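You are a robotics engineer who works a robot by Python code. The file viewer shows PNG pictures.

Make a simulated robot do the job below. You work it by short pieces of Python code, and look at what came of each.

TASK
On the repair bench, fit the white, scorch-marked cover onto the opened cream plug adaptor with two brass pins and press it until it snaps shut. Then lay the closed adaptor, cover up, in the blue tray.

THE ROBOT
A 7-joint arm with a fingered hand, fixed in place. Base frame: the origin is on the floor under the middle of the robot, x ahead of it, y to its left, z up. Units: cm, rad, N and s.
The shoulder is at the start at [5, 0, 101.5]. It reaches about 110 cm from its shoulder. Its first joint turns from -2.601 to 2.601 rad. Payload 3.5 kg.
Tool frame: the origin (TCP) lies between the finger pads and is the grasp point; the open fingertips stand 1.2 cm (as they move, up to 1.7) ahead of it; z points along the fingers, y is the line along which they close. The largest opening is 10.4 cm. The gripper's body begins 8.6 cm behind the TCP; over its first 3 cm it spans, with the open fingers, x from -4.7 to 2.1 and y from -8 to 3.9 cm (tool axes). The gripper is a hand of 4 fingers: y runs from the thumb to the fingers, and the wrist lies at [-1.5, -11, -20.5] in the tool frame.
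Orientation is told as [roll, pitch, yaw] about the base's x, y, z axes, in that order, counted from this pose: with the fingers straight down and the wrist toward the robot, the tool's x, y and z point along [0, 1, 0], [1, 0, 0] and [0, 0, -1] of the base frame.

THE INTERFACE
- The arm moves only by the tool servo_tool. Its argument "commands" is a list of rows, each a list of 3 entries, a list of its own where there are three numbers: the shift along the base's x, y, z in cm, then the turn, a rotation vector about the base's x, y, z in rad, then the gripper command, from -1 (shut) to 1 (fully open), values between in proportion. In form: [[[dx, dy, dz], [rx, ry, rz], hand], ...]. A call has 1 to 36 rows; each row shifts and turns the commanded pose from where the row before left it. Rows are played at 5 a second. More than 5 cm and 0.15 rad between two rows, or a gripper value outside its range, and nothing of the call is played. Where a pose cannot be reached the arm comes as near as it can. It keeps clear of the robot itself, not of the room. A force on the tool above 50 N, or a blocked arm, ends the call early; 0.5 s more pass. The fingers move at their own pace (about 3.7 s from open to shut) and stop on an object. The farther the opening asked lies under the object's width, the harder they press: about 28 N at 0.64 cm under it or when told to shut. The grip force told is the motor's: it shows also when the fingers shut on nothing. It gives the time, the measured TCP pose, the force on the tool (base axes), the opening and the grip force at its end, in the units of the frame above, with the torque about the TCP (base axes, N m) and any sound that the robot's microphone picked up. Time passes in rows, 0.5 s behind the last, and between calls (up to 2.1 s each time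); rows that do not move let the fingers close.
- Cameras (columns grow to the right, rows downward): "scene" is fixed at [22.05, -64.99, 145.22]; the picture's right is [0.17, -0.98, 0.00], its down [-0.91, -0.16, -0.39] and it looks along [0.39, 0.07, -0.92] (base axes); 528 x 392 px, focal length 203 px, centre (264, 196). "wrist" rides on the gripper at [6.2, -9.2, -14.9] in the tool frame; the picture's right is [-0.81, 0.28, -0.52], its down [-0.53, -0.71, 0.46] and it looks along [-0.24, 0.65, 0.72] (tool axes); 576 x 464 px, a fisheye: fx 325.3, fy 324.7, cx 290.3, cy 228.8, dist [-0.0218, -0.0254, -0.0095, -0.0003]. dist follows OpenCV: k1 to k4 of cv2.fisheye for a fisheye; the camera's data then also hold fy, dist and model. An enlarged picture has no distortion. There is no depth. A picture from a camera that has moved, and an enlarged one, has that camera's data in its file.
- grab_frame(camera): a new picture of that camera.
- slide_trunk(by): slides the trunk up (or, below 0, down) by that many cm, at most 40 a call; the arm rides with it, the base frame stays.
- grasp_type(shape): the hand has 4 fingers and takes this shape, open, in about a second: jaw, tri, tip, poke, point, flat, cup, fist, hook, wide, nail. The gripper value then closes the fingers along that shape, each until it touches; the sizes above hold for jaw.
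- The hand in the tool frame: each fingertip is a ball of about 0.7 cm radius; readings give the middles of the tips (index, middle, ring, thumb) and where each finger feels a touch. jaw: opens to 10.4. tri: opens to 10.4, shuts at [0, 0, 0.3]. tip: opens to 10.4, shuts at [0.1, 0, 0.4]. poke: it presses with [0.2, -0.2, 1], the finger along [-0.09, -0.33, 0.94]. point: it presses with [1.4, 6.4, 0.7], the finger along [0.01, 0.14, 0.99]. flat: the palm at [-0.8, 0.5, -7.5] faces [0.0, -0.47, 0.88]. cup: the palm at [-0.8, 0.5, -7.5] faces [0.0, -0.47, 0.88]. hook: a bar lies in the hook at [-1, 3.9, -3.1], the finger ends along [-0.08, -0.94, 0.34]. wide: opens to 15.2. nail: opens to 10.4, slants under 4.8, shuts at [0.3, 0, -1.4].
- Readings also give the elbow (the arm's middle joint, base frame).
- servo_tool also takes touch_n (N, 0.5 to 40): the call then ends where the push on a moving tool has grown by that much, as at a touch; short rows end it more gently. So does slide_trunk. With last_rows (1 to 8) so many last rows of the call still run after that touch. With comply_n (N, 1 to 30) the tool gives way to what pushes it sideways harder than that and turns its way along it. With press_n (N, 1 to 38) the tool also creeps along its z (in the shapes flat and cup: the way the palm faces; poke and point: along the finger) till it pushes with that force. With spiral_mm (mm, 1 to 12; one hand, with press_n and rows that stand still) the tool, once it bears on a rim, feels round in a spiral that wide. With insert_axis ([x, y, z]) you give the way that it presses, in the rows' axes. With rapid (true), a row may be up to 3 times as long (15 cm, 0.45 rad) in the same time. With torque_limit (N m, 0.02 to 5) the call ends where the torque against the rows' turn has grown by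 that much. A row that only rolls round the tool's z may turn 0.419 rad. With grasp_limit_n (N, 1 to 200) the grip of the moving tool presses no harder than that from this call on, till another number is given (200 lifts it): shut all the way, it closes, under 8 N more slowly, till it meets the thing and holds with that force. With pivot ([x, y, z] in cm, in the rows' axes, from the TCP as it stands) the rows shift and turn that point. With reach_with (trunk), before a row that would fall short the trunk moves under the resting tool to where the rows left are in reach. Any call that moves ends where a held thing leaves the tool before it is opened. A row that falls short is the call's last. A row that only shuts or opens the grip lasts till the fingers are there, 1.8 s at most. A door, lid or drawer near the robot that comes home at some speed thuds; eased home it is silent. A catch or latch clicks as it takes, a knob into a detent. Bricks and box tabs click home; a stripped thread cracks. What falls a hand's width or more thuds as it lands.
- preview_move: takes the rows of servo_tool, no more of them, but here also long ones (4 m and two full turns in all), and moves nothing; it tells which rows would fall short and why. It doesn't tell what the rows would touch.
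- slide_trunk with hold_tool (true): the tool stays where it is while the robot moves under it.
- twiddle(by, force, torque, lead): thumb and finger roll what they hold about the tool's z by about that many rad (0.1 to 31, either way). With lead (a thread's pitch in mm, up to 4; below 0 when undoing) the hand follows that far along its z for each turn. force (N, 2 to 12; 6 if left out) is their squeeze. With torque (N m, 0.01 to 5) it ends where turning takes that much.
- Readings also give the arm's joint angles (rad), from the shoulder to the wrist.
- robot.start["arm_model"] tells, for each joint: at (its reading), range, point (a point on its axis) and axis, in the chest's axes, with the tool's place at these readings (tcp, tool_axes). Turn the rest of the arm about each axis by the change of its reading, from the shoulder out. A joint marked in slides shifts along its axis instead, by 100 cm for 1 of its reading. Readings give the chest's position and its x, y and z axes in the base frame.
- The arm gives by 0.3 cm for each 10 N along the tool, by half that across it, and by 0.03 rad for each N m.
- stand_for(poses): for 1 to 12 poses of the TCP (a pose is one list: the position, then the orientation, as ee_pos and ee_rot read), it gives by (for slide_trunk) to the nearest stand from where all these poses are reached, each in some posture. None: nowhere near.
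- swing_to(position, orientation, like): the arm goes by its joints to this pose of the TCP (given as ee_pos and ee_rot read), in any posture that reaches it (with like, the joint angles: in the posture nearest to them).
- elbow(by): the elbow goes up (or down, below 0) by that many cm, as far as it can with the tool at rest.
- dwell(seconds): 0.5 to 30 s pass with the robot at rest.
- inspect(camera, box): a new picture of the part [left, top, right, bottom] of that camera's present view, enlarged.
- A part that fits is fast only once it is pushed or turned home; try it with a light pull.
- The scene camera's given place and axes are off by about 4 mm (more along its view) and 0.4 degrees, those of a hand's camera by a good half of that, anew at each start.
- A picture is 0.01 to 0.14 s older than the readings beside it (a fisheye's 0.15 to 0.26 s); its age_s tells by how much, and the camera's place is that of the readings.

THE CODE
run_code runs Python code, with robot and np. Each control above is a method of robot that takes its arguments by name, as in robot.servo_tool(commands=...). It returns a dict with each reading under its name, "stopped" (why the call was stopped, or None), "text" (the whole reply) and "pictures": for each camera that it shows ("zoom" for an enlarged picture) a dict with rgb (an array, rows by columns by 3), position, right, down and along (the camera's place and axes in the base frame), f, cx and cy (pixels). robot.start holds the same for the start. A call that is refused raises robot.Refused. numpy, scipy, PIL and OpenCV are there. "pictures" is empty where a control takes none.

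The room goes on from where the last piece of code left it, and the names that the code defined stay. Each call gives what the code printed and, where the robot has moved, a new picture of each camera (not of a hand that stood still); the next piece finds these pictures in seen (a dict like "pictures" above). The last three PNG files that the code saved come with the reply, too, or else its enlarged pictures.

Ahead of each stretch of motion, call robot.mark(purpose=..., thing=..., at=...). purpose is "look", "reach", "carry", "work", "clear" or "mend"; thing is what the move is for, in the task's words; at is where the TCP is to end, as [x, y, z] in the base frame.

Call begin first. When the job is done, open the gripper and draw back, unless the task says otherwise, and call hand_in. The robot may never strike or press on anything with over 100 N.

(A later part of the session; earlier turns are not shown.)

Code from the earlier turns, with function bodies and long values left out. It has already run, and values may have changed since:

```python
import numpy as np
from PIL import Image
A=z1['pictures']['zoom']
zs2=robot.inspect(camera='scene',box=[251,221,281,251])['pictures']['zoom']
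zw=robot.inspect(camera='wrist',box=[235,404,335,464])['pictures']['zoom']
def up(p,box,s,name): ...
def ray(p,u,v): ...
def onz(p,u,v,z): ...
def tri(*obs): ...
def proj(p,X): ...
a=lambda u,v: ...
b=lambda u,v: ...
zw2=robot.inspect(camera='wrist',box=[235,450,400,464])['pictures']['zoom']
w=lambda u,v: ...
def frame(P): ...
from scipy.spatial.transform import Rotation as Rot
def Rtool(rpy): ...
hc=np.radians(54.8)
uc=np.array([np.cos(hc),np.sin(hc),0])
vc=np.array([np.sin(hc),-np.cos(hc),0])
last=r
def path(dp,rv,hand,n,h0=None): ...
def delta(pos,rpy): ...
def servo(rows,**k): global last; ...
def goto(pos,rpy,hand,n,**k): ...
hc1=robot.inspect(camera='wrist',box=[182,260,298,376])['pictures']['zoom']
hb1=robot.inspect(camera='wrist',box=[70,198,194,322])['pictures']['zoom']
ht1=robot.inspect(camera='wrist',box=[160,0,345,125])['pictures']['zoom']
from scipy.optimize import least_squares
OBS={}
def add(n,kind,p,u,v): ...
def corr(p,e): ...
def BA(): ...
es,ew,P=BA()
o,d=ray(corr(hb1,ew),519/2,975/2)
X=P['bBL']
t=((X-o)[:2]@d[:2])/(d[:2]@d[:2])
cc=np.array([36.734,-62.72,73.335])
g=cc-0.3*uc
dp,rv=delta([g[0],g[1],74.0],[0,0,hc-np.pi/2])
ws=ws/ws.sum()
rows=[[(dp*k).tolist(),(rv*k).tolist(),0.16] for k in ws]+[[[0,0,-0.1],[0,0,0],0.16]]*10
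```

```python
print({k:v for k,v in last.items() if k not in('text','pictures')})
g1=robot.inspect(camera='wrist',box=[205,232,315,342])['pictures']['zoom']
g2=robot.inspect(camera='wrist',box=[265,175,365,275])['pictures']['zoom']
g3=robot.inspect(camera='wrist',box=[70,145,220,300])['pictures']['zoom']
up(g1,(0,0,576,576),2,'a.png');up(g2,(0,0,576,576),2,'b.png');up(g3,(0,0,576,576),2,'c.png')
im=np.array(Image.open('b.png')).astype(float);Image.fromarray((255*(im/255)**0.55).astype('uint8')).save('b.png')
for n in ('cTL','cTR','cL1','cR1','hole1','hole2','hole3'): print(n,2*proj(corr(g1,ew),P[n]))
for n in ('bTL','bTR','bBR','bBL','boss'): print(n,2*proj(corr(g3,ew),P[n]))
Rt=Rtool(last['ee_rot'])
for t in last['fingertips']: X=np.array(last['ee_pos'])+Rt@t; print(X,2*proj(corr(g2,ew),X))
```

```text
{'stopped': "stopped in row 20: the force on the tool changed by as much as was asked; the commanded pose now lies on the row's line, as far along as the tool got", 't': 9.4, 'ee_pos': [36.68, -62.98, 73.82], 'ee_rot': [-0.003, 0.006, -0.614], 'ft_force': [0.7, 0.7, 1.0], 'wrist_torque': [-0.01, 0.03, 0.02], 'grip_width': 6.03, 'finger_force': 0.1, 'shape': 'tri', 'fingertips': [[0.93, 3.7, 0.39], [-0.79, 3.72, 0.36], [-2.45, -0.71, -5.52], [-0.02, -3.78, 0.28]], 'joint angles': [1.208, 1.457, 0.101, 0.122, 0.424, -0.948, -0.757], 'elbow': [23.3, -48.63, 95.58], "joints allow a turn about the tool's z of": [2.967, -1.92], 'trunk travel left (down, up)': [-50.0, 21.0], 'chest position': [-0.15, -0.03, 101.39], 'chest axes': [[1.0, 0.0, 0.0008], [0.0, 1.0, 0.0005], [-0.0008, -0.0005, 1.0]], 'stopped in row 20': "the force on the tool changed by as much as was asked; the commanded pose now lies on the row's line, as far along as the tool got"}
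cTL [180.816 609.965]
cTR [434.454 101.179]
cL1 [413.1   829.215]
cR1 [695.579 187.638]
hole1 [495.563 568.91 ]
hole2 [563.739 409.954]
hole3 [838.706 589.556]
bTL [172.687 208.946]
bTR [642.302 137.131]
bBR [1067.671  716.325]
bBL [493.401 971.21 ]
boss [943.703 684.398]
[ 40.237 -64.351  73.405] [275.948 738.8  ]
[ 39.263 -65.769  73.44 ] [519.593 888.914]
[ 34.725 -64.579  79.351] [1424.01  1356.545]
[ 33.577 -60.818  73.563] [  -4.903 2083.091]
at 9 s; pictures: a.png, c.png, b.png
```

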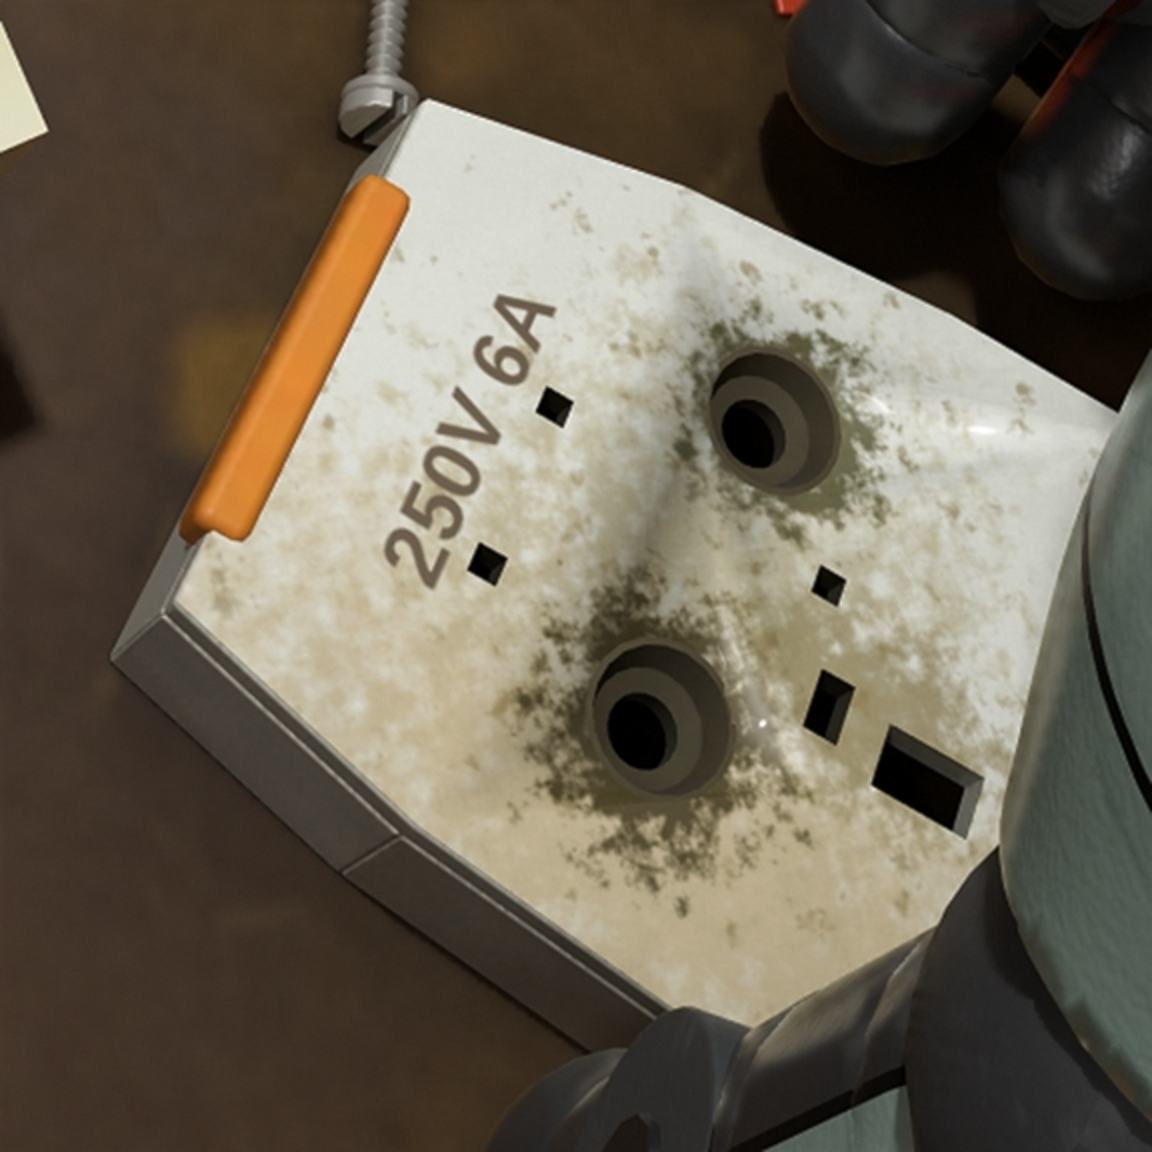

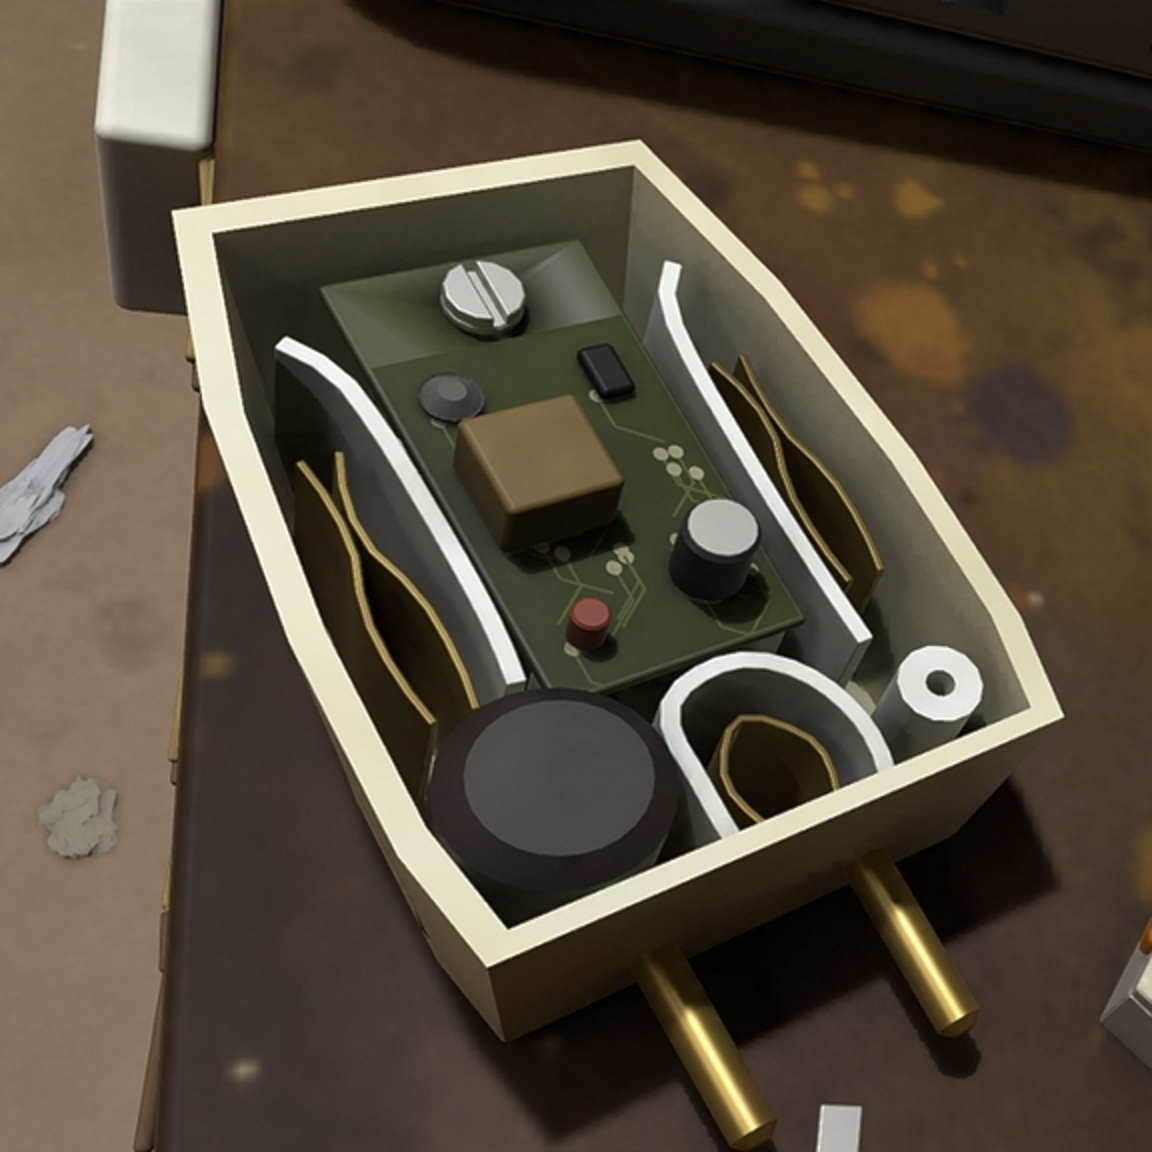

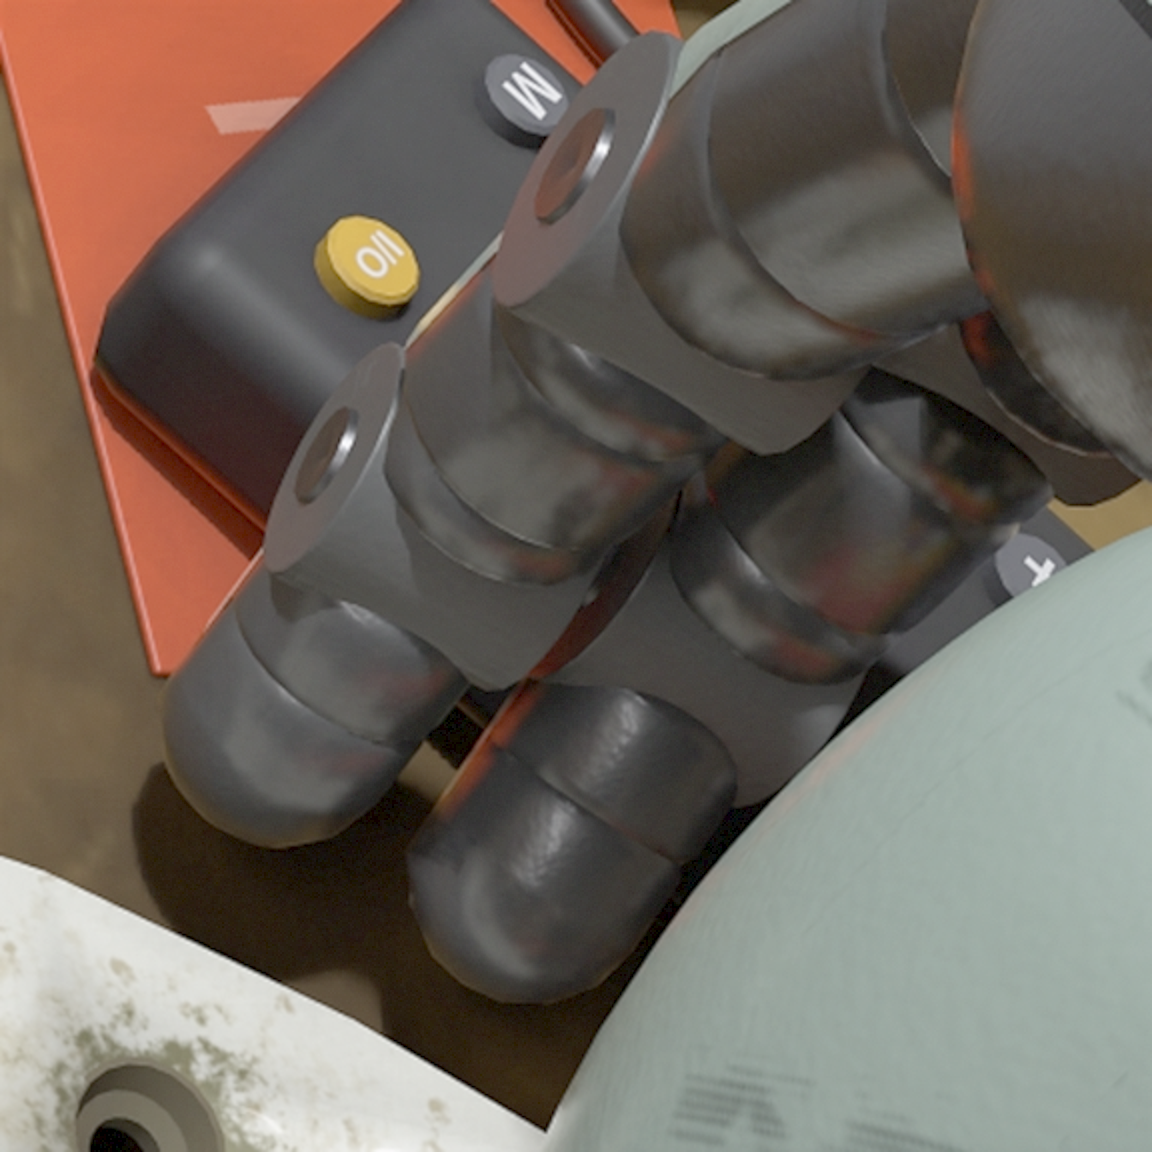

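```python
IO=tri((corr(A,es),301,152),(corr(zw2,ew),314,226))[0];print('IO',IO,2*proj(corr(g2,ew),IO),'seen (372,260)')
d=-0.22*vc-0.05*uc
dp,rv=delta(last['ee_pos'],[0,0,hc-np.pi/2])
rows=[[(d/2).tolist(),[0,0,0],0.04]]*2+[[[0,0,-0.08],[0,0,0],0.04]]*8
servo(rows,touch_n=2.0)
zz=robot.inspect(camera='wrist',box=[180,190,370,390])
```

```text
IO [ 42.898 -65.242  74.163] [357.912 282.263] seen (372,260)
t: 10.5
ee_pos: [36.44, -62.94, 73.67]
ee_rot: [-0.003, 0.006, -0.614]
ft_force: [-0.4, 0.0, -0.3]
wrist_torque: [-0.01, 0.0, -0.03]
grip_width: 5.7
finger_force: 0.2
shape: tri
fingertips: [[0.93, 3.7, 0.39], [-0.93, 3.58, 0.4], [-2.45, -0.71, -5.52], [-0.02, -3.78, 0.28]]
joint angles: [1.211, 1.456, 0.099, 0.122, 0.424, -0.949, -0.761]
elbow: [23.17, -48.83, 95.86]
joints allow a turn about the tool's z of: [2.967, -1.92]
trunk travel left (down, up): [-50.0, 21.0]
chest position: [-0.15, -0.03, 101.39]
chest axes: [[1.0, 0.0, 0.0008], [0.0, 1.0, 0.0005], [-0.0008, -0.0005, 1.0]]
stopped in row 3: the force on the tool changed by as much as was asked; the commanded pose now lies on the row's line, as far along as the tool got
at 11 s; pictures: scene, wrist, 027_zoom.png
```

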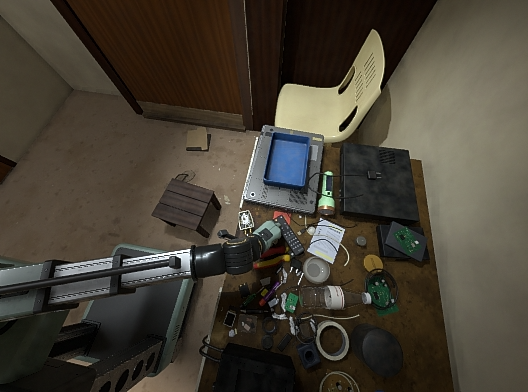

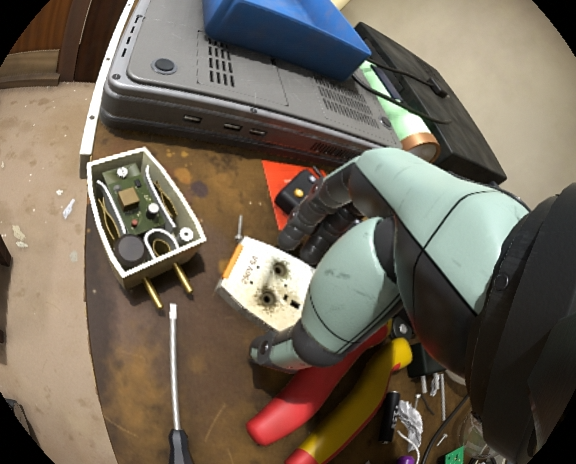

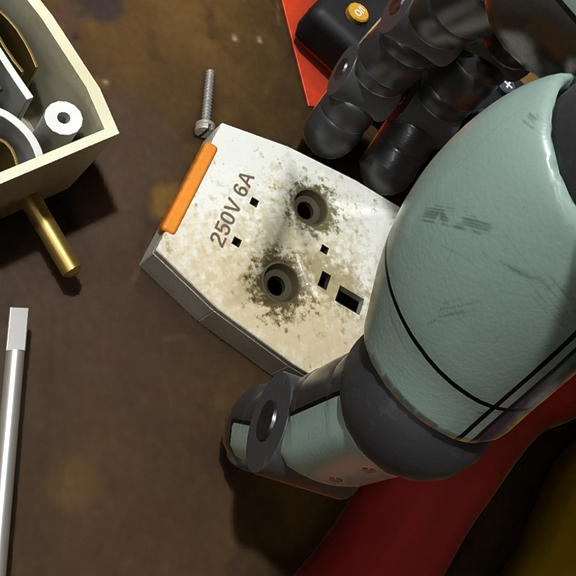

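```python
rows=[[[0,0,-0.08],[0,0,0],0.03]]*6
servo(rows,touch_n=2.5)
zz=robot.inspect(camera='wrist',box=[180,190,370,390])
```

```text
t: 12.1
ee_pos: [36.4, -62.88, 73.3]
ee_rot: [-0.002, 0.005, -0.612]
ft_force: [0.2, -0.8, 0.3]
wrist_torque: [-0.02, -0.02, 0.01]
grip_width: 5.34
finger_force: 0.0
shape: tri
fingertips: [[0.85, 3.4, 0.32], [-0.88, 3.33, 0.38], [-2.45, -0.71, -5.52], [0.05, -3.45, 0.33]]
touch: [-, [-1.22, 3.35, 1.17], -, -]
joint angles: [1.211, 1.449, 0.099, 0.122, 0.428, -0.942, -0.764]
elbow: [23.23, -48.43, 95.23]
joints allow a turn about the tool's z of: [2.967, -1.92]
trunk travel left (down, up): [-50.0, 21.0]
chest position: [-0.15, -0.02, 101.4]
chest axes: [[1.0, 0.0, 0.0008], [0.0, 1.0, 0.0004], [-0.0008, -0.0004, 1.0]]
at 12 s; pictures: scene, wrist, 030_zoom.png
```

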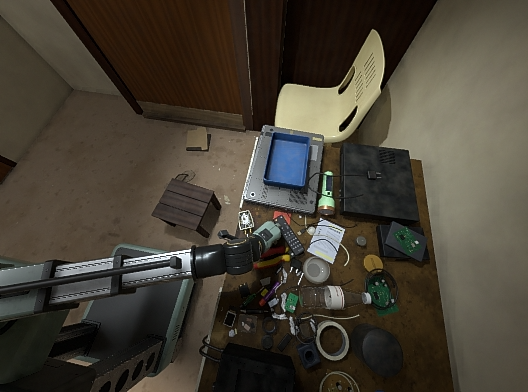

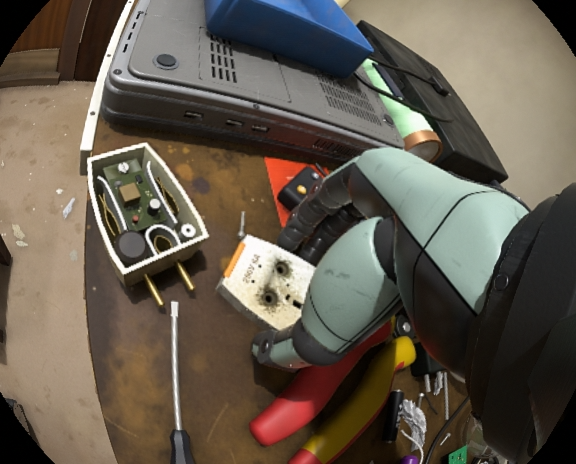

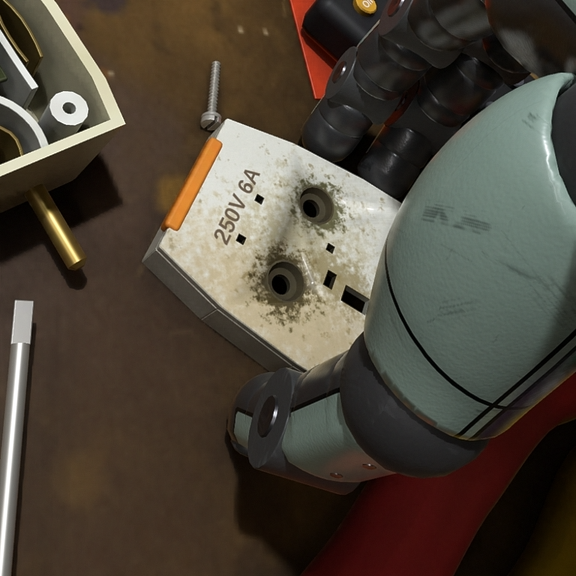

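```python
g4=robot.inspect(camera='wrist',box=[72,136,224,292])['pictures']['zoom']
servo([[[0,0,0],[0,0,0],-1]]*4,grasp_limit_n=16)
g5=robot.inspect(camera='wrist',box=[180,190,370,390])['pictures']['zoom']
```

```text
t: 13.7
ee_pos: [36.44, -62.89, 73.26]
ee_rot: [-0.003, 0.006, -0.61]
ft_force: [-0.5, -0.1, 0.0]
mean force: [0.06, -0.05, 0.2]
wrist_torque: [-0.01, 0.02, 0.02]
grip_width: 4.21
finger_force: 16.4
shape: tri
fingertips: [[0.87, 2.68, 0.43], [-0.78, 2.88, 0.38], [-2.51, -0.74, -6.29], [0.06, -2.96, 0.34]]
touch: [[0.84, 2.28, 0.41], [-0.91, 2.49, 0.36], -, [-0.02, -2.5, 0.29]]
joint angles: [1.211, 1.449, 0.101, 0.122, 0.426, -0.942, -0.764]
elbow: [23.23, -48.43, 95.23]
joints allow a turn about the tool's z of: [2.967, -1.92]
trunk travel left (down, up): [-50.0, 21.0]
chest position: [-0.15, -0.03, 101.4]
chest axes: [[1.0, 0.0, 0.0008], [0.0, 1.0, 0.0005], [-0.0008, -0.0005, 1.0]]
at 14 s; pictures: scene, wrist, 032_zoom.png, 034_zoom.png
```

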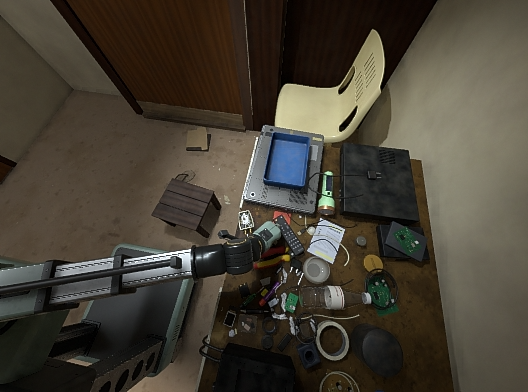

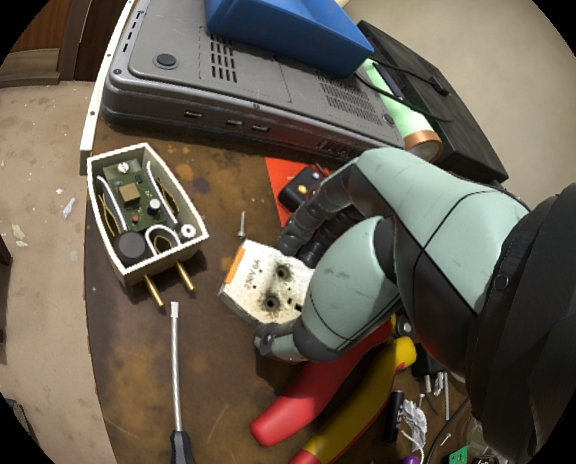

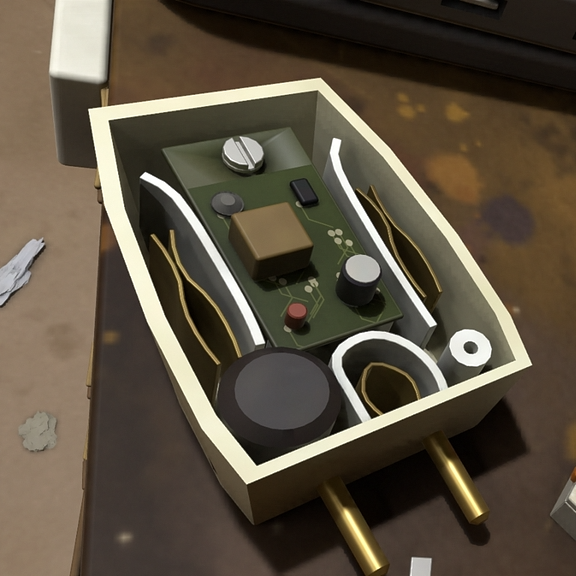

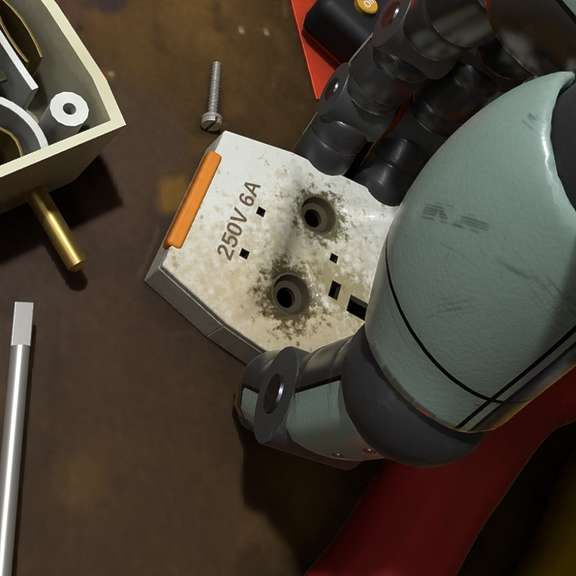

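```python
grasp_pose=(np.array(last['ee_pos']),np.array(last['ee_rot']))
g6=robot.inspect(camera='wrist',box=[210,230,320,340])['pictures']['zoom']
hb=np.radians(23.45); ub=np.array([np.cos(hb),np.sin(hb),0]); vb=np.array([np.sin(hb),-np.cos(hb),0])
cb=np.array([41.238,-54.70,74.78]); t=cb-0.3*ub
robot.mark(purpose='carry',thing='white scorch-marked cover',at=[float(t[0]),float(t[1]),75.8])
def bez(c1,c2,pos,rpy,hand,n,r0=0.25,r1=0.9):
    dp,rv=delta(pos,rpy)
    s=np.linspace(0,1,n+1); s=0.5*s+0.5*s*s*(3-2*s)
    p1=np.array(c1,float);p2=dp+np.array(c2,float)
    S=s[:,None]; pts=3*(1-S)**2*S*p1+3*(1-S)*S**2*p2+S**3*dp
    q=np.clip((s-r0)/(r1-r0),0,1);q=q*q*(3-2*q)
    hs=hand if hasattr(hand,'__len__') else [hand]*n
    return [[d.tolist(),(rv*k).tolist(),float(h)] for d,k,h in zip(np.diff(pts,axis=0),np.diff(q),hs)]
rows=bez([0,0,7],[0,0,2.0],[t[0],t[1],77.1],[-0.003,0.006,hb-np.pi/2],-1,16,0.15,0.95)
print(np.cumsum([r[0] for r in rows],axis=0).T, max(abs(r[1][2]) for r in rows))
servo(rows)
k1=robot.inspect(camera='wrist',box=[195,230,335,370])['pictures']['zoom']
k2=robot.inspect(camera='wrist',box=[210,230,320,340])['pictures']['zoom']
ks=robot.inspect(camera='scene',box=[225,198,270,243])['pictures']['zoom']
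up(k1,(0,0,576,576),2,'a.png');up(g6,(0,0,576,576),2,'b.png');up(ks,(64,0,464,392),2,'c.png')
```

```text
[[0.018 0.09  0.241 0.484 0.823 1.248 1.737 2.261 2.785 3.275 3.7   4.039
  4.282 4.432 4.505 4.523]
 [0.032 0.161 0.43  0.864 1.469 2.227 3.1   4.035 4.971 5.844 6.602 7.207
  7.641 7.909 8.039 8.071]
 [0.741 1.595 2.479 3.317 4.05  4.637 5.053 5.295 5.373 5.311 5.139 4.893
  4.61  4.322 4.057 3.84 ]] 0.08022011605550809
t: 17.6
ee_pos: [40.81, -54.89, 77.2]
ee_rot: [-0.003, 0.0, -1.167]
ft_force: [-0.3, -1.0, -0.7]
wrist_torque: [0.02, 0.01, 0.0]
grip_width: 4.21
finger_force: 16.5
shape: tri
fingertips: [[0.87, 2.68, 0.43], [-0.78, 2.88, 0.38], [-2.42, -0.45, -6.52], [0.06, -2.96, 0.34]]
touch: [[0.79, 2.3, 0.37], [-0.87, 2.49, 0.34], -, [0.03, -2.45, 0.34]]
joint angles: [0.981, 1.504, 0.063, 0.084, -0.15, -0.873, 0.246]
elbow: [30.04, -37.15, 98.29]
joints allow a turn about the tool's z of: [2.094, -2.443]
trunk travel left (down, up): [-50.0, 21.0]
chest position: [-0.14, -0.01, 101.4]
chest axes: [[1.0, 0.0, 0.0007], [0.0, 1.0, 0.0003], [-0.0007, -0.0003, 1.0]]
at 18 s; pictures: scene, wrist, a.png, b.png, c.png
```

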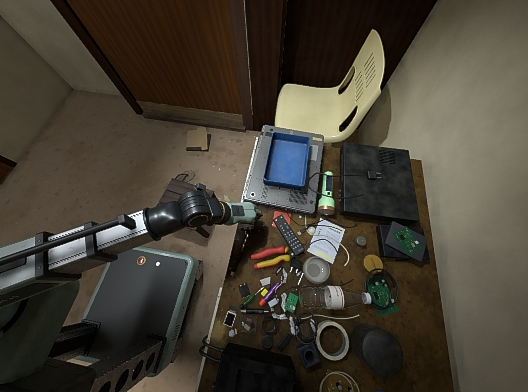

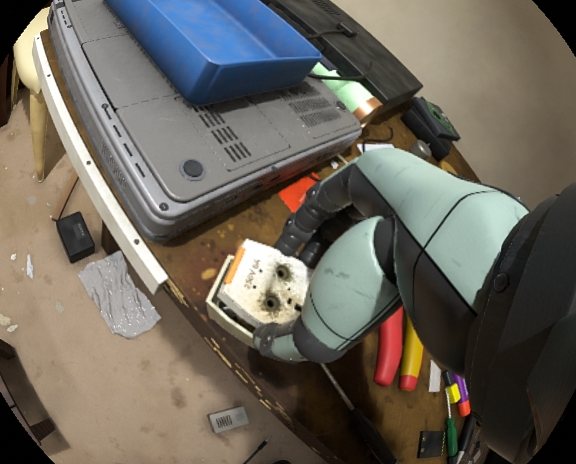

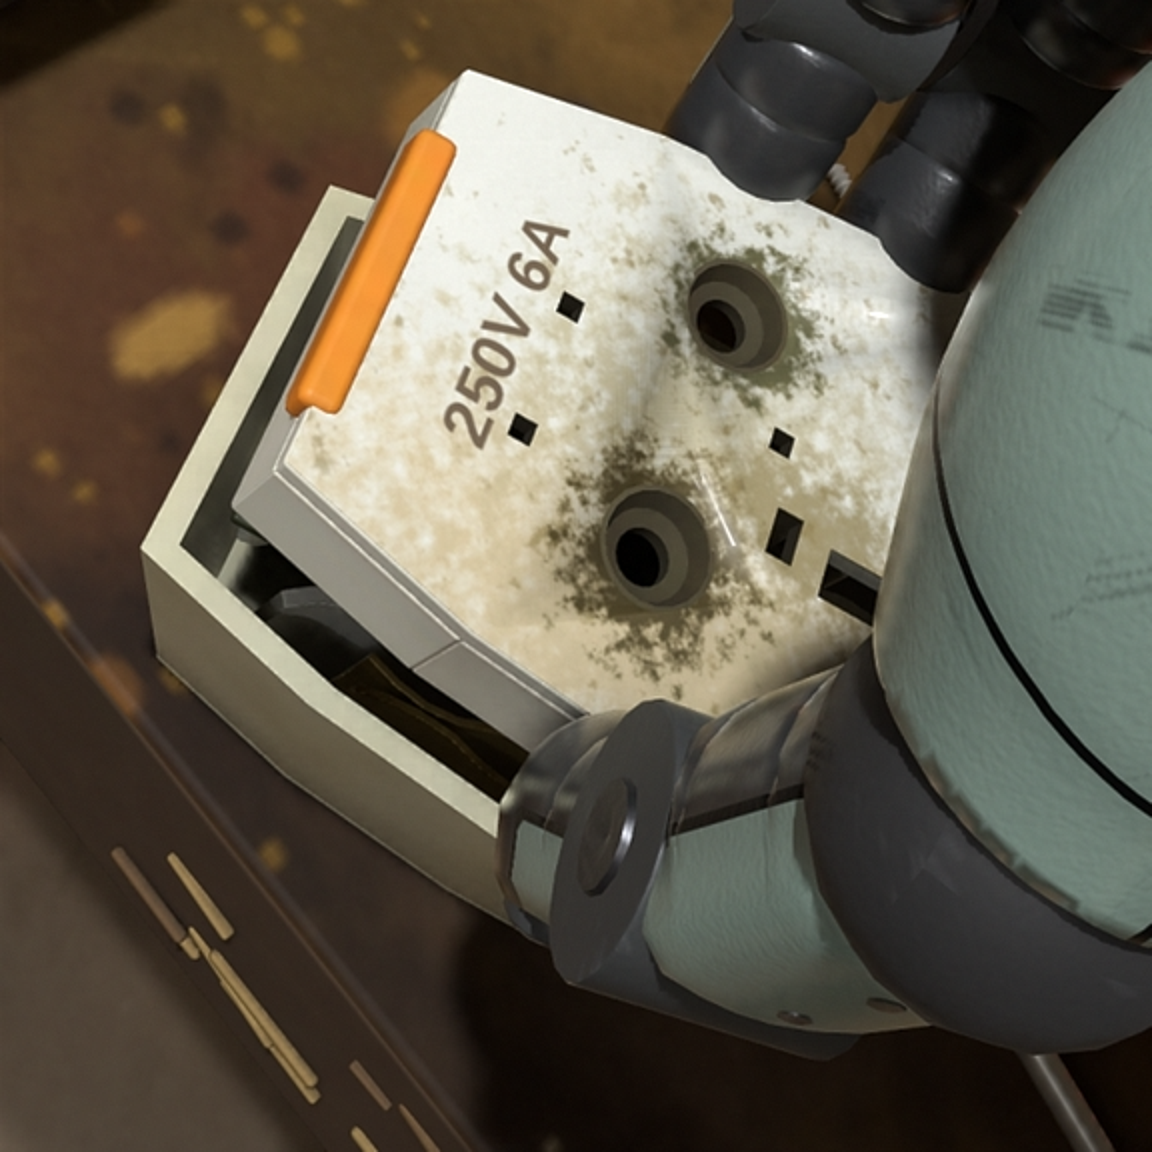

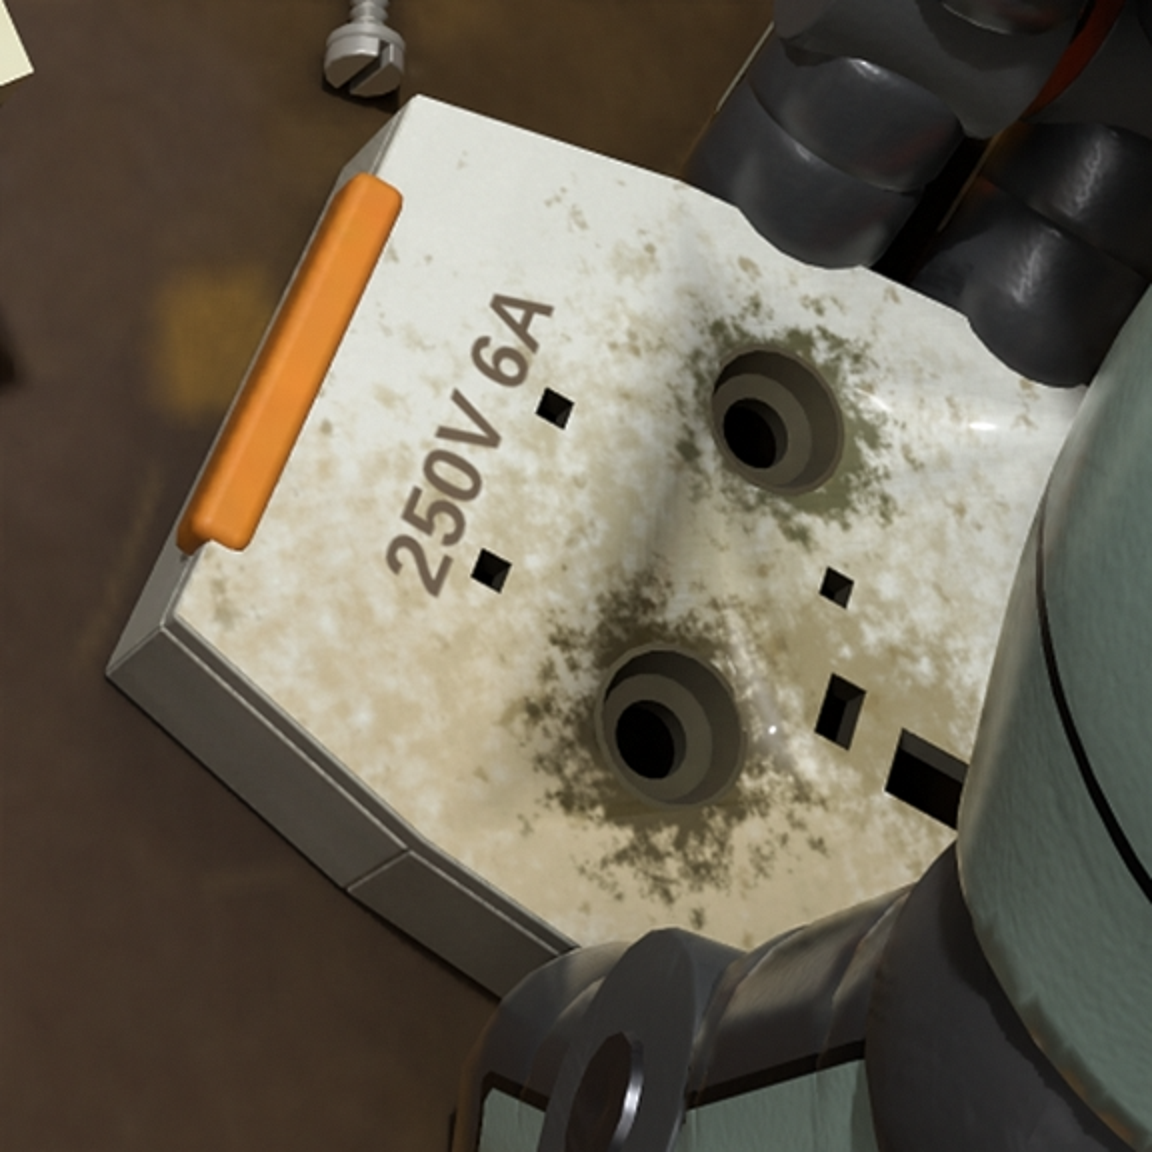

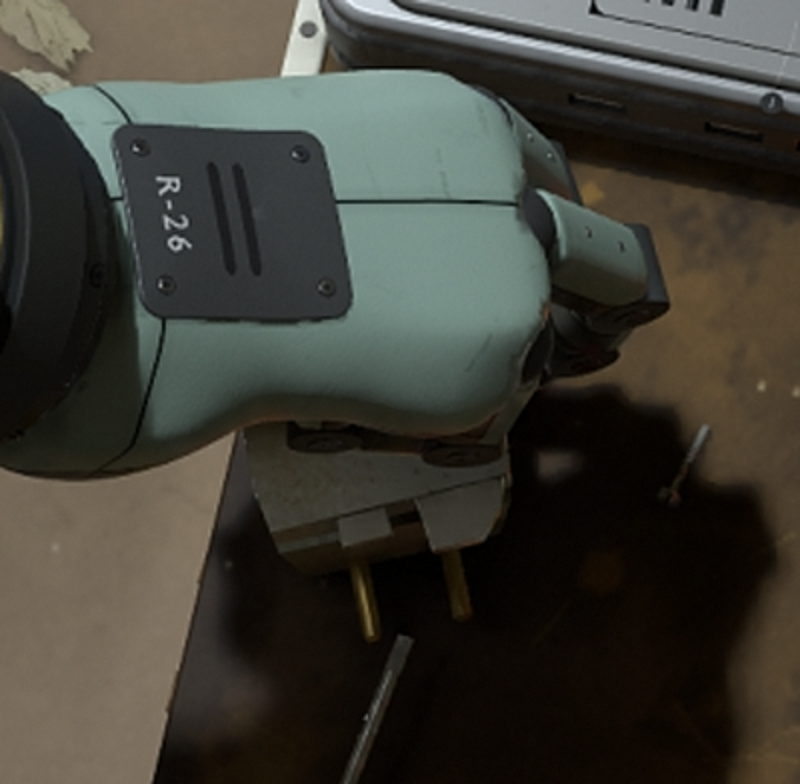

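```python
for n,hh in [('cTL',(173,603)),('cTR',(428,98)),('cL1',(405,824)),('cR1',(684,184)),('hole1',(487,564)),('hole2',(554,407)),('hole3',(828,585))]: add(n,'w',g1,hh[0]/2,hh[1]/2)
for n,hh in [('bTL',(172,210)),('bTR',(640,139)),('bBR',(1064,715)),('bBL',(486,966)),('boss',(940,683)),('spot',(1036,599))]: add(n,'w',g3,hh[0]/2,hh[1]/2)
for n,hh in [('bTL',(141,547)),('bTR',(330,185))]: add(n,'w',k1,hh[0]/2,hh[1]/2)
add('bTLi','w',k1,180/2,546/2);add('bTLi','w',g3,213/2,233/2);add('bTLi','w',hb1,259/2,272/2)
add('bTRi','w',k1,349/2,216/2);add('bTRi','w',g3,633/2,165/2);add('bTRi','w',hb1,640/2,168/2)
add('bL1i','w',k1,328/2,681/2);add('bL1i','w',g3,245/2,410/2);add('bL1i','w',hb1,286/2,435/2)
add('cTLb','w',hc1,117/2,551/2);add('cTLb','w',g1,110/2,658/2);add('cTLb','w',*w(70,313))
add('cL1b','w',hc1,282/2,702/2);add('cL1b','w',g1,342/2,875/2)
es,ew,P=BA()
for n in P: print(n,P[n])
frame({k:P['c'+k] for k in ('TL','TR','BL','BR')});frame({k:P['b'+k] for k in ('TL','TR','BL','BR')})
def fitpose(cam,pts,c0,x0,prior=None):
    q=corr(cam,ew)
    def res(x):
        R=Rot.from_rotvec([x[3],x[4],0]).as_matrix()@Rot.from_rotvec([0,0,x[5]]).as_matrix()
        r=[(2*proj(q,R@(P[n]-c0)+c0+x[:3])-uv)/1.5 for n,uv in pts.items()]
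        if prior is not None: r.append((x-x0)/prior)
        return np.concatenate(r)
    s=least_squares(res,x0);print('fit',s.x,'rms',np.sqrt(np.mean(s.fun**2)),'sd',np.sqrt(np.diag(np.linalg.inv(s.jac.T@s.jac))));return s.x
c0=np.mean([P['c'+k] for k in ('TL','TR','BL','BR')],0);b0=np.mean([P['b'+k] for k in ('TL','TR','BL','BR')],0)
pg={'cTL':(173,615),'cTR':(417,94),'cL1':(414,839),'hole1':(491,570),'hole2':(555,409),'hole3':(836,588),'cTLb':(107,672),'cL1b':(347,890)}
pk={'cTL':(283,463),'cTR':(469,69),'cL1':(466,634),'hole1':(522,429),'hole2':(570,307),'hole3':(782,443),'cTLb':(233,506),'cL1b':(413,669)}
xg=fitpose(g6,pg,c0,np.zeros(6))
xk=fitpose(k1,pk,c0,np.array([4.5,8,3.9,0,0,-0.55]))
pb={'bTL':(141,547),'bTR':(330,185),'bTLi':(180,546),'bTRi':(349,216),'bL1i':(328,681)}
xb=fitpose(k1,pb,b0,np.zeros(6),np.array([1,1,.03,.002,.002,.01]))
print('cover',c0+xk[:3],'base',b0+xb[:3])
for n in pg:
    f=lambda p,uv:(np.array(uv)/2-[p['cx'],p['cy']])/p['f']*1800
    print(n,f(g6,pg[n])-f(k1,pk[n]))
```

```text
rms 0.45374490974989573 es [ 0.073  0.125 -0.144 -0.004 -0.002 -0.   ] ew [-0.052  0.151  0.051  0.001 -0.001  0.005] sd ew [0.12  0.108 0.175 0.001 0.001 0.001] sd pt [0.028 0.031 0.231]
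bTL [ 43.444 -51.841  74.491]
bTR [ 44.856 -55.149  74.487]
bBR [ 39.141 -58.265  74.452]
bBL [ 37.233 -53.856  74.461]
boss [ 39.516 -57.271  74.311]
blue [ 43.952 -59.282  71.937]
orange [ 44.909 -58.19   71.951]
cTL [ 37.04  -59.134  72.961]
cTR [ 39.983 -61.213  72.992]
cBR [ 36.723 -66.898  72.943]
cBL [ 32.818 -64.106  72.913]
cL2 [ 34.376 -61.747  72.854]
cL1 [ 35.727 -60.234  72.931]
cR1 [ 39.383 -62.872  72.988]
cR3 [ 37.448 -66.095  73.059]
hole1 [ 37.079 -60.982  73.006]
hole2 [ 37.986 -61.625  72.991]
hole3 [ 36.752 -63.2    73.001]
red [ 41.009 -64.434  71.975]
spot [ 41.628 -59.139  71.959]
bTLi [ 43.288 -52.1    74.465]
bTRi [ 44.54  -55.084  74.498]
bL1i [ 41.753 -52.346  74.386]
cTLb [ 37.037 -59.12   72.015]
cL1b [ 35.699 -60.299  71.898]
len 6.510890866568743 wT 3.603545670060281 wB 4.800757785778702 centre [ 36.641 -62.838  72.952] ang 54.92885285216669 [np.float64(54.76170805882654), np.float64(54.44306320028372)]
len 6.491459919437899 wT 3.5956559450262535 wB 4.803967546795492 centre [ 41.169 -54.778  74.473] ang 23.276053562640126 [np.float64(23.110403114565514), np.float64(23.39596067269592)]
fit [-0.361 -0.009  0.032  0.003  0.005  0.017] rms 0.3781064528961617 sd [0.01  0.017 0.03  0.006 0.005 0.002]
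fit [ 4.353  7.906  3.836 -0.004 -0.014 -0.537] rms 0.626153701512971 sd [0.006 0.026 0.039 0.007 0.007 0.003]
fit [ 0.001 -0.008 -0.022  0.     0.001 -0.001] rms 0.6804794071813518 sd [0.007 0.016 0.027 0.002 0.002 0.003]
cover [ 40.994 -54.931  76.788] base [ 41.169 -54.786  74.45 ]
cTL [-0.325  0.775]
cTR [-1.722  1.386]
cL1 [-1.169 -0.692]
hole1 [0.416 0.804]
hole2 [0.641 1.178]
hole3 [0.689 0.492]
cTLb [-0.182  0.787]
cL1b [0.661 1.928]
at 18 s; pictures: none, as the robot has not moved
```

```python
servo(path([0.175,0.145,-1.0],[0.003,0.007,-0.014],-1,3))
m1=robot.inspect(camera='wrist',box=[200,230,315,345])['pictures']['zoom']
ms=robot.inspect(camera='scene',box=[233,212,261,240])['pictures']['zoom']
up(m1,(0,0,576,576),2,'a.png');up(ms,(64,0,464,392),2,'c.png')
def gam(n,g=0.55):
    im=np.array(Image.open(n)).astype(float);Image.fromarray((255*(im/255)**g).astype('uint8')).save(n)
gam('c.png')
```

```text
t: 18.6
ee_pos: [41.06, -54.89, 76.38]
ee_rot: [-0.009, 0.012, -1.18]
ft_force: [-0.2, 0.3, 0.4]
wrist_torque: [0.02, 0.0, -0.03]
grip_width: 4.21
finger_force: 16.0
shape: tri
fingertips: [[0.87, 2.68, 0.43], [-0.78, 2.88, 0.38], [-2.42, -0.45, -6.52], [0.06, -2.96, 0.34]]
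touch: [[0.87, 2.35, 0.46], [-0.9, 2.49, 0.48], -, [-0.01, -2.5, 0.3]]
joint angles: [0.972, 1.489, 0.065, 0.086, -0.169, -0.873, 0.271]
elbow: [30.46, -37.07, 97.59]
joints allow a turn about the tool's z of: [2.094, -2.443]
trunk travel left (down, up): [-50.0, 21.0]
chest position: [-0.14, -0.01, 101.4]
chest axes: [[1.0, 0.0, 0.0007], [0.0, 1.0, 0.0003], [-0.0007, -0.0003, 1.0]]
at 19 s; pictures: scene, wrist, a.png, c.png
```

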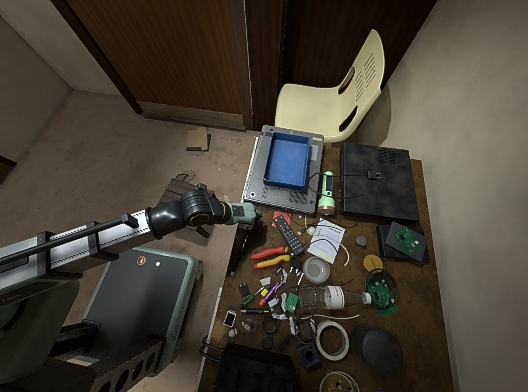

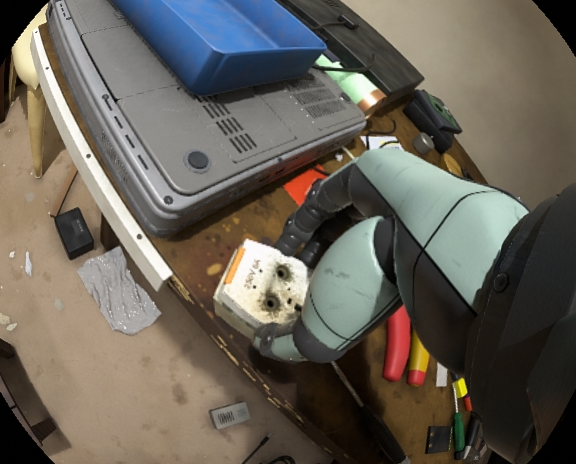

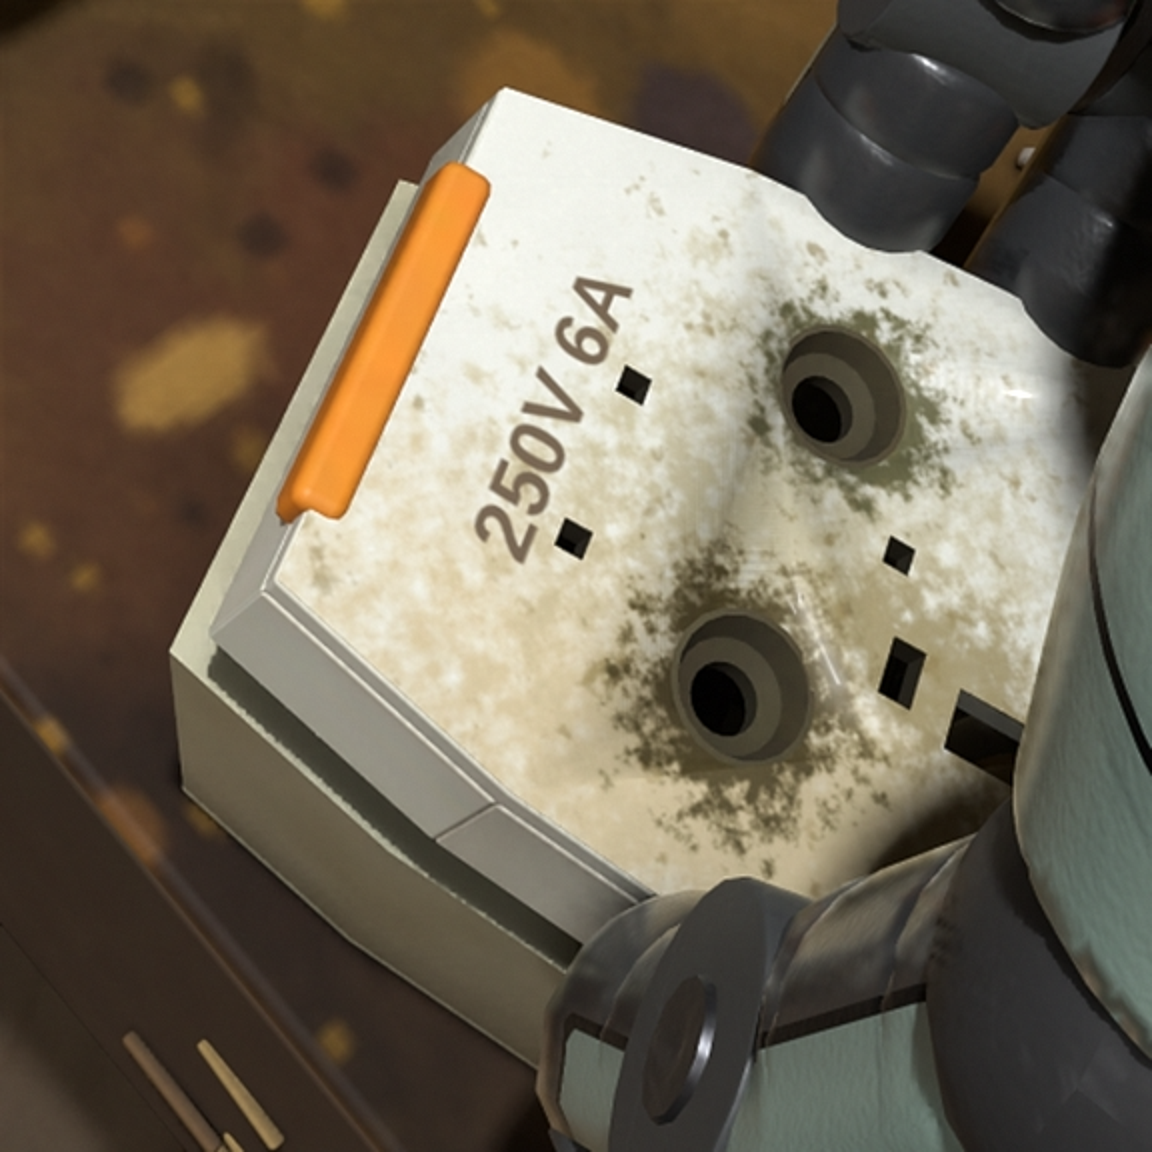

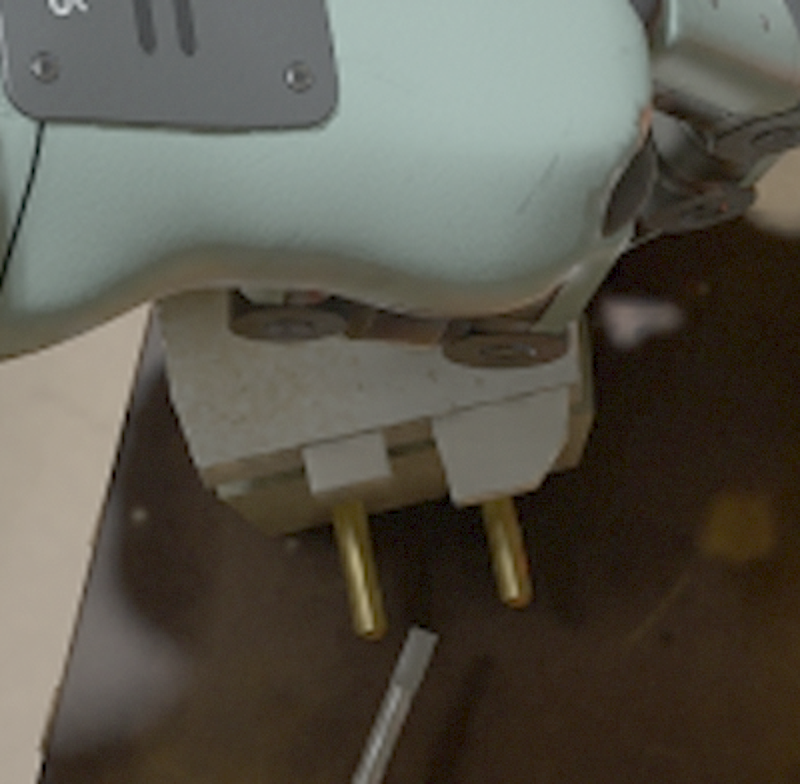

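```python
pm={'cTL':(274,582),'cTR':(504,87),'cL1':(503,794),'hole1':(573,539),'hole2':(633,385),'hole3':(899,555),'cTLb':(212,636),'cL1b':(438,840)}
xm=fitpose(m1,pm,c0,np.array([4.5,8,3.05,-0.005,0.004,-0.55]),np.array([1,1,1,.006,.006,1]))
xb=fitpose(m1,{'bTL':(170,652),'bTR':(399,180)},b0,np.zeros(6),np.array([1,1,.03,.002,.002,.004]))
print('cover',c0+xm[:3],'base',b0+xb[:3],'diff',b0+xb[:3]-c0-xm[:3])
R=Rot.from_rotvec([xm[3],xm[4],0]).as_matrix()@Rot.from_rotvec([0,0,xm[5]]).as_matrix()
q=corr(ms,es)
for k in ('TL','TR','BL','BR'):
    X=R@(P['c'+k]-c0)+c0+xm[:3]; Y=P['b'+k]+xb[:3]
    print(k,X,Y,Y-X,'scene px cover',(proj(q,X)-[64,0])*2,'base',(proj(q,Y)-[64,0])*2)
X=R@(P['cTLb']-c0)+c0+xm[:3];print(X-P['bTL']-xb[:3])
```

```text
fit [ 4.446  8.225  3.092  0.     0.003 -0.544] rms 0.5590032627923864 sd [0.005 0.019 0.03  0.004 0.004 0.002]
fit [-0.009  0.172  0.005 -0.    -0.     0.002] rms 0.2474135755877668 sd [0.008 0.019 0.028 0.002 0.002 0.003]
cover [ 41.087 -54.613  76.044] base [ 41.16  -54.605  74.478] diff [ 0.073  0.008 -1.567]
TL [ 43.347 -51.651  76.047] [ 43.436 -51.669  74.495] [ 0.089 -0.018 -1.552] scene px cover [146.62  -23.256] base [163.689   8.679]
TR [ 44.788 -54.954  76.074] [ 44.847 -54.976  74.492] [ 0.059 -0.022 -1.582] scene px cover [420.908 -86.322] base [432.574 -50.38 ]
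BL [ 37.159 -53.718  76.015] [ 37.224 -53.683  74.465] [ 0.065  0.035 -1.55 ] scene px cover [198.221 470.982] base [210.354 495.076]
BR [ 39.055 -58.129  76.04 ] [ 39.132 -58.092  74.457] [ 0.077  0.037 -1.583] scene px cover [576.196 383.602] base [580.838 409.003]
[-0.087  0.031  0.606]
at 19 s; pictures: none, as the robot has not moved
```

```python
from PIL import ImageDraw
fr=[robot.inspect(camera='scene',box=[237,221,257,236])['pictures']['zoom'] for _ in range(4)]
ms2=fr[0]; av=np.mean([f['rgb'] for f in fr],0)
av=np.clip(av/110,0,1)**0.8*255
im=Image.fromarray(av.astype('uint8')).resize((1056,784),Image.BICUBIC); im.save('a.png')
d=ImageDraw.Draw(im); q=corr(ms2,es)
for n,s in [('tab1',b(645,607)),('tab2',b(530,671)),('tab2b',b(579,618)),('tab1b',b(696,552))]:
    P[n]=onz(corr(zs2,es),s[1],s[2],c0[2]-0.13)
for n in ('cBL','cBR','tab1','tab2','tab2b','tab1b','cR3'):
    u,v=2*proj(q,R@(P[n]-c0)+c0+xm[:3]);d.ellipse([u-3,v-3,u+3,v+3],outline='red');print(n,u,v)
for n in ('bBL','bBR'):
    u,v=2*proj(q,P[n]);d.ellipse([u-3,v-3,u+3,v+3],outline='cyan');print(n,u,v)
im.save('b.png')
xb2=fitpose(m1,{'bTL':(170,652),'bTR':(399,180)},b0,np.zeros(6),np.array([1,1,.5,.002,.002,.004]))
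xb2=fitpose(k1,pb,b0,np.zeros(6),np.array([1,1,.5,.002,.002,.004]))
```

```text
cBL 297.41626568528284 402.2373643843391
cBR 729.3763479115704 302.3771237090856
tab1 592.8084981542505 439.0736985229107
tab2 429.36956637994945 431.466877238448
tab2b 516.4580715140864 408.4914723271959
tab1b 684.2298206774433 415.2218870435893
cR3 719.3170165761405 204.00586052698839
bBL 326.6935021689509 431.75314958955937
bBR 750.0239592193212 333.3687869974568
fit [-0.01   0.187  0.032  0.     0.     0.002] rms 0.21004035969649515 sd [0.008 0.04  0.071 0.002 0.002 0.003]
fit [ 0.003 -0.051 -0.103 -0.     0.    -0.001] rms 0.5548564333223581 sd [0.007 0.031 0.057 0.002 0.002 0.002]
at 19 s; pictures: a.png, b.png
```

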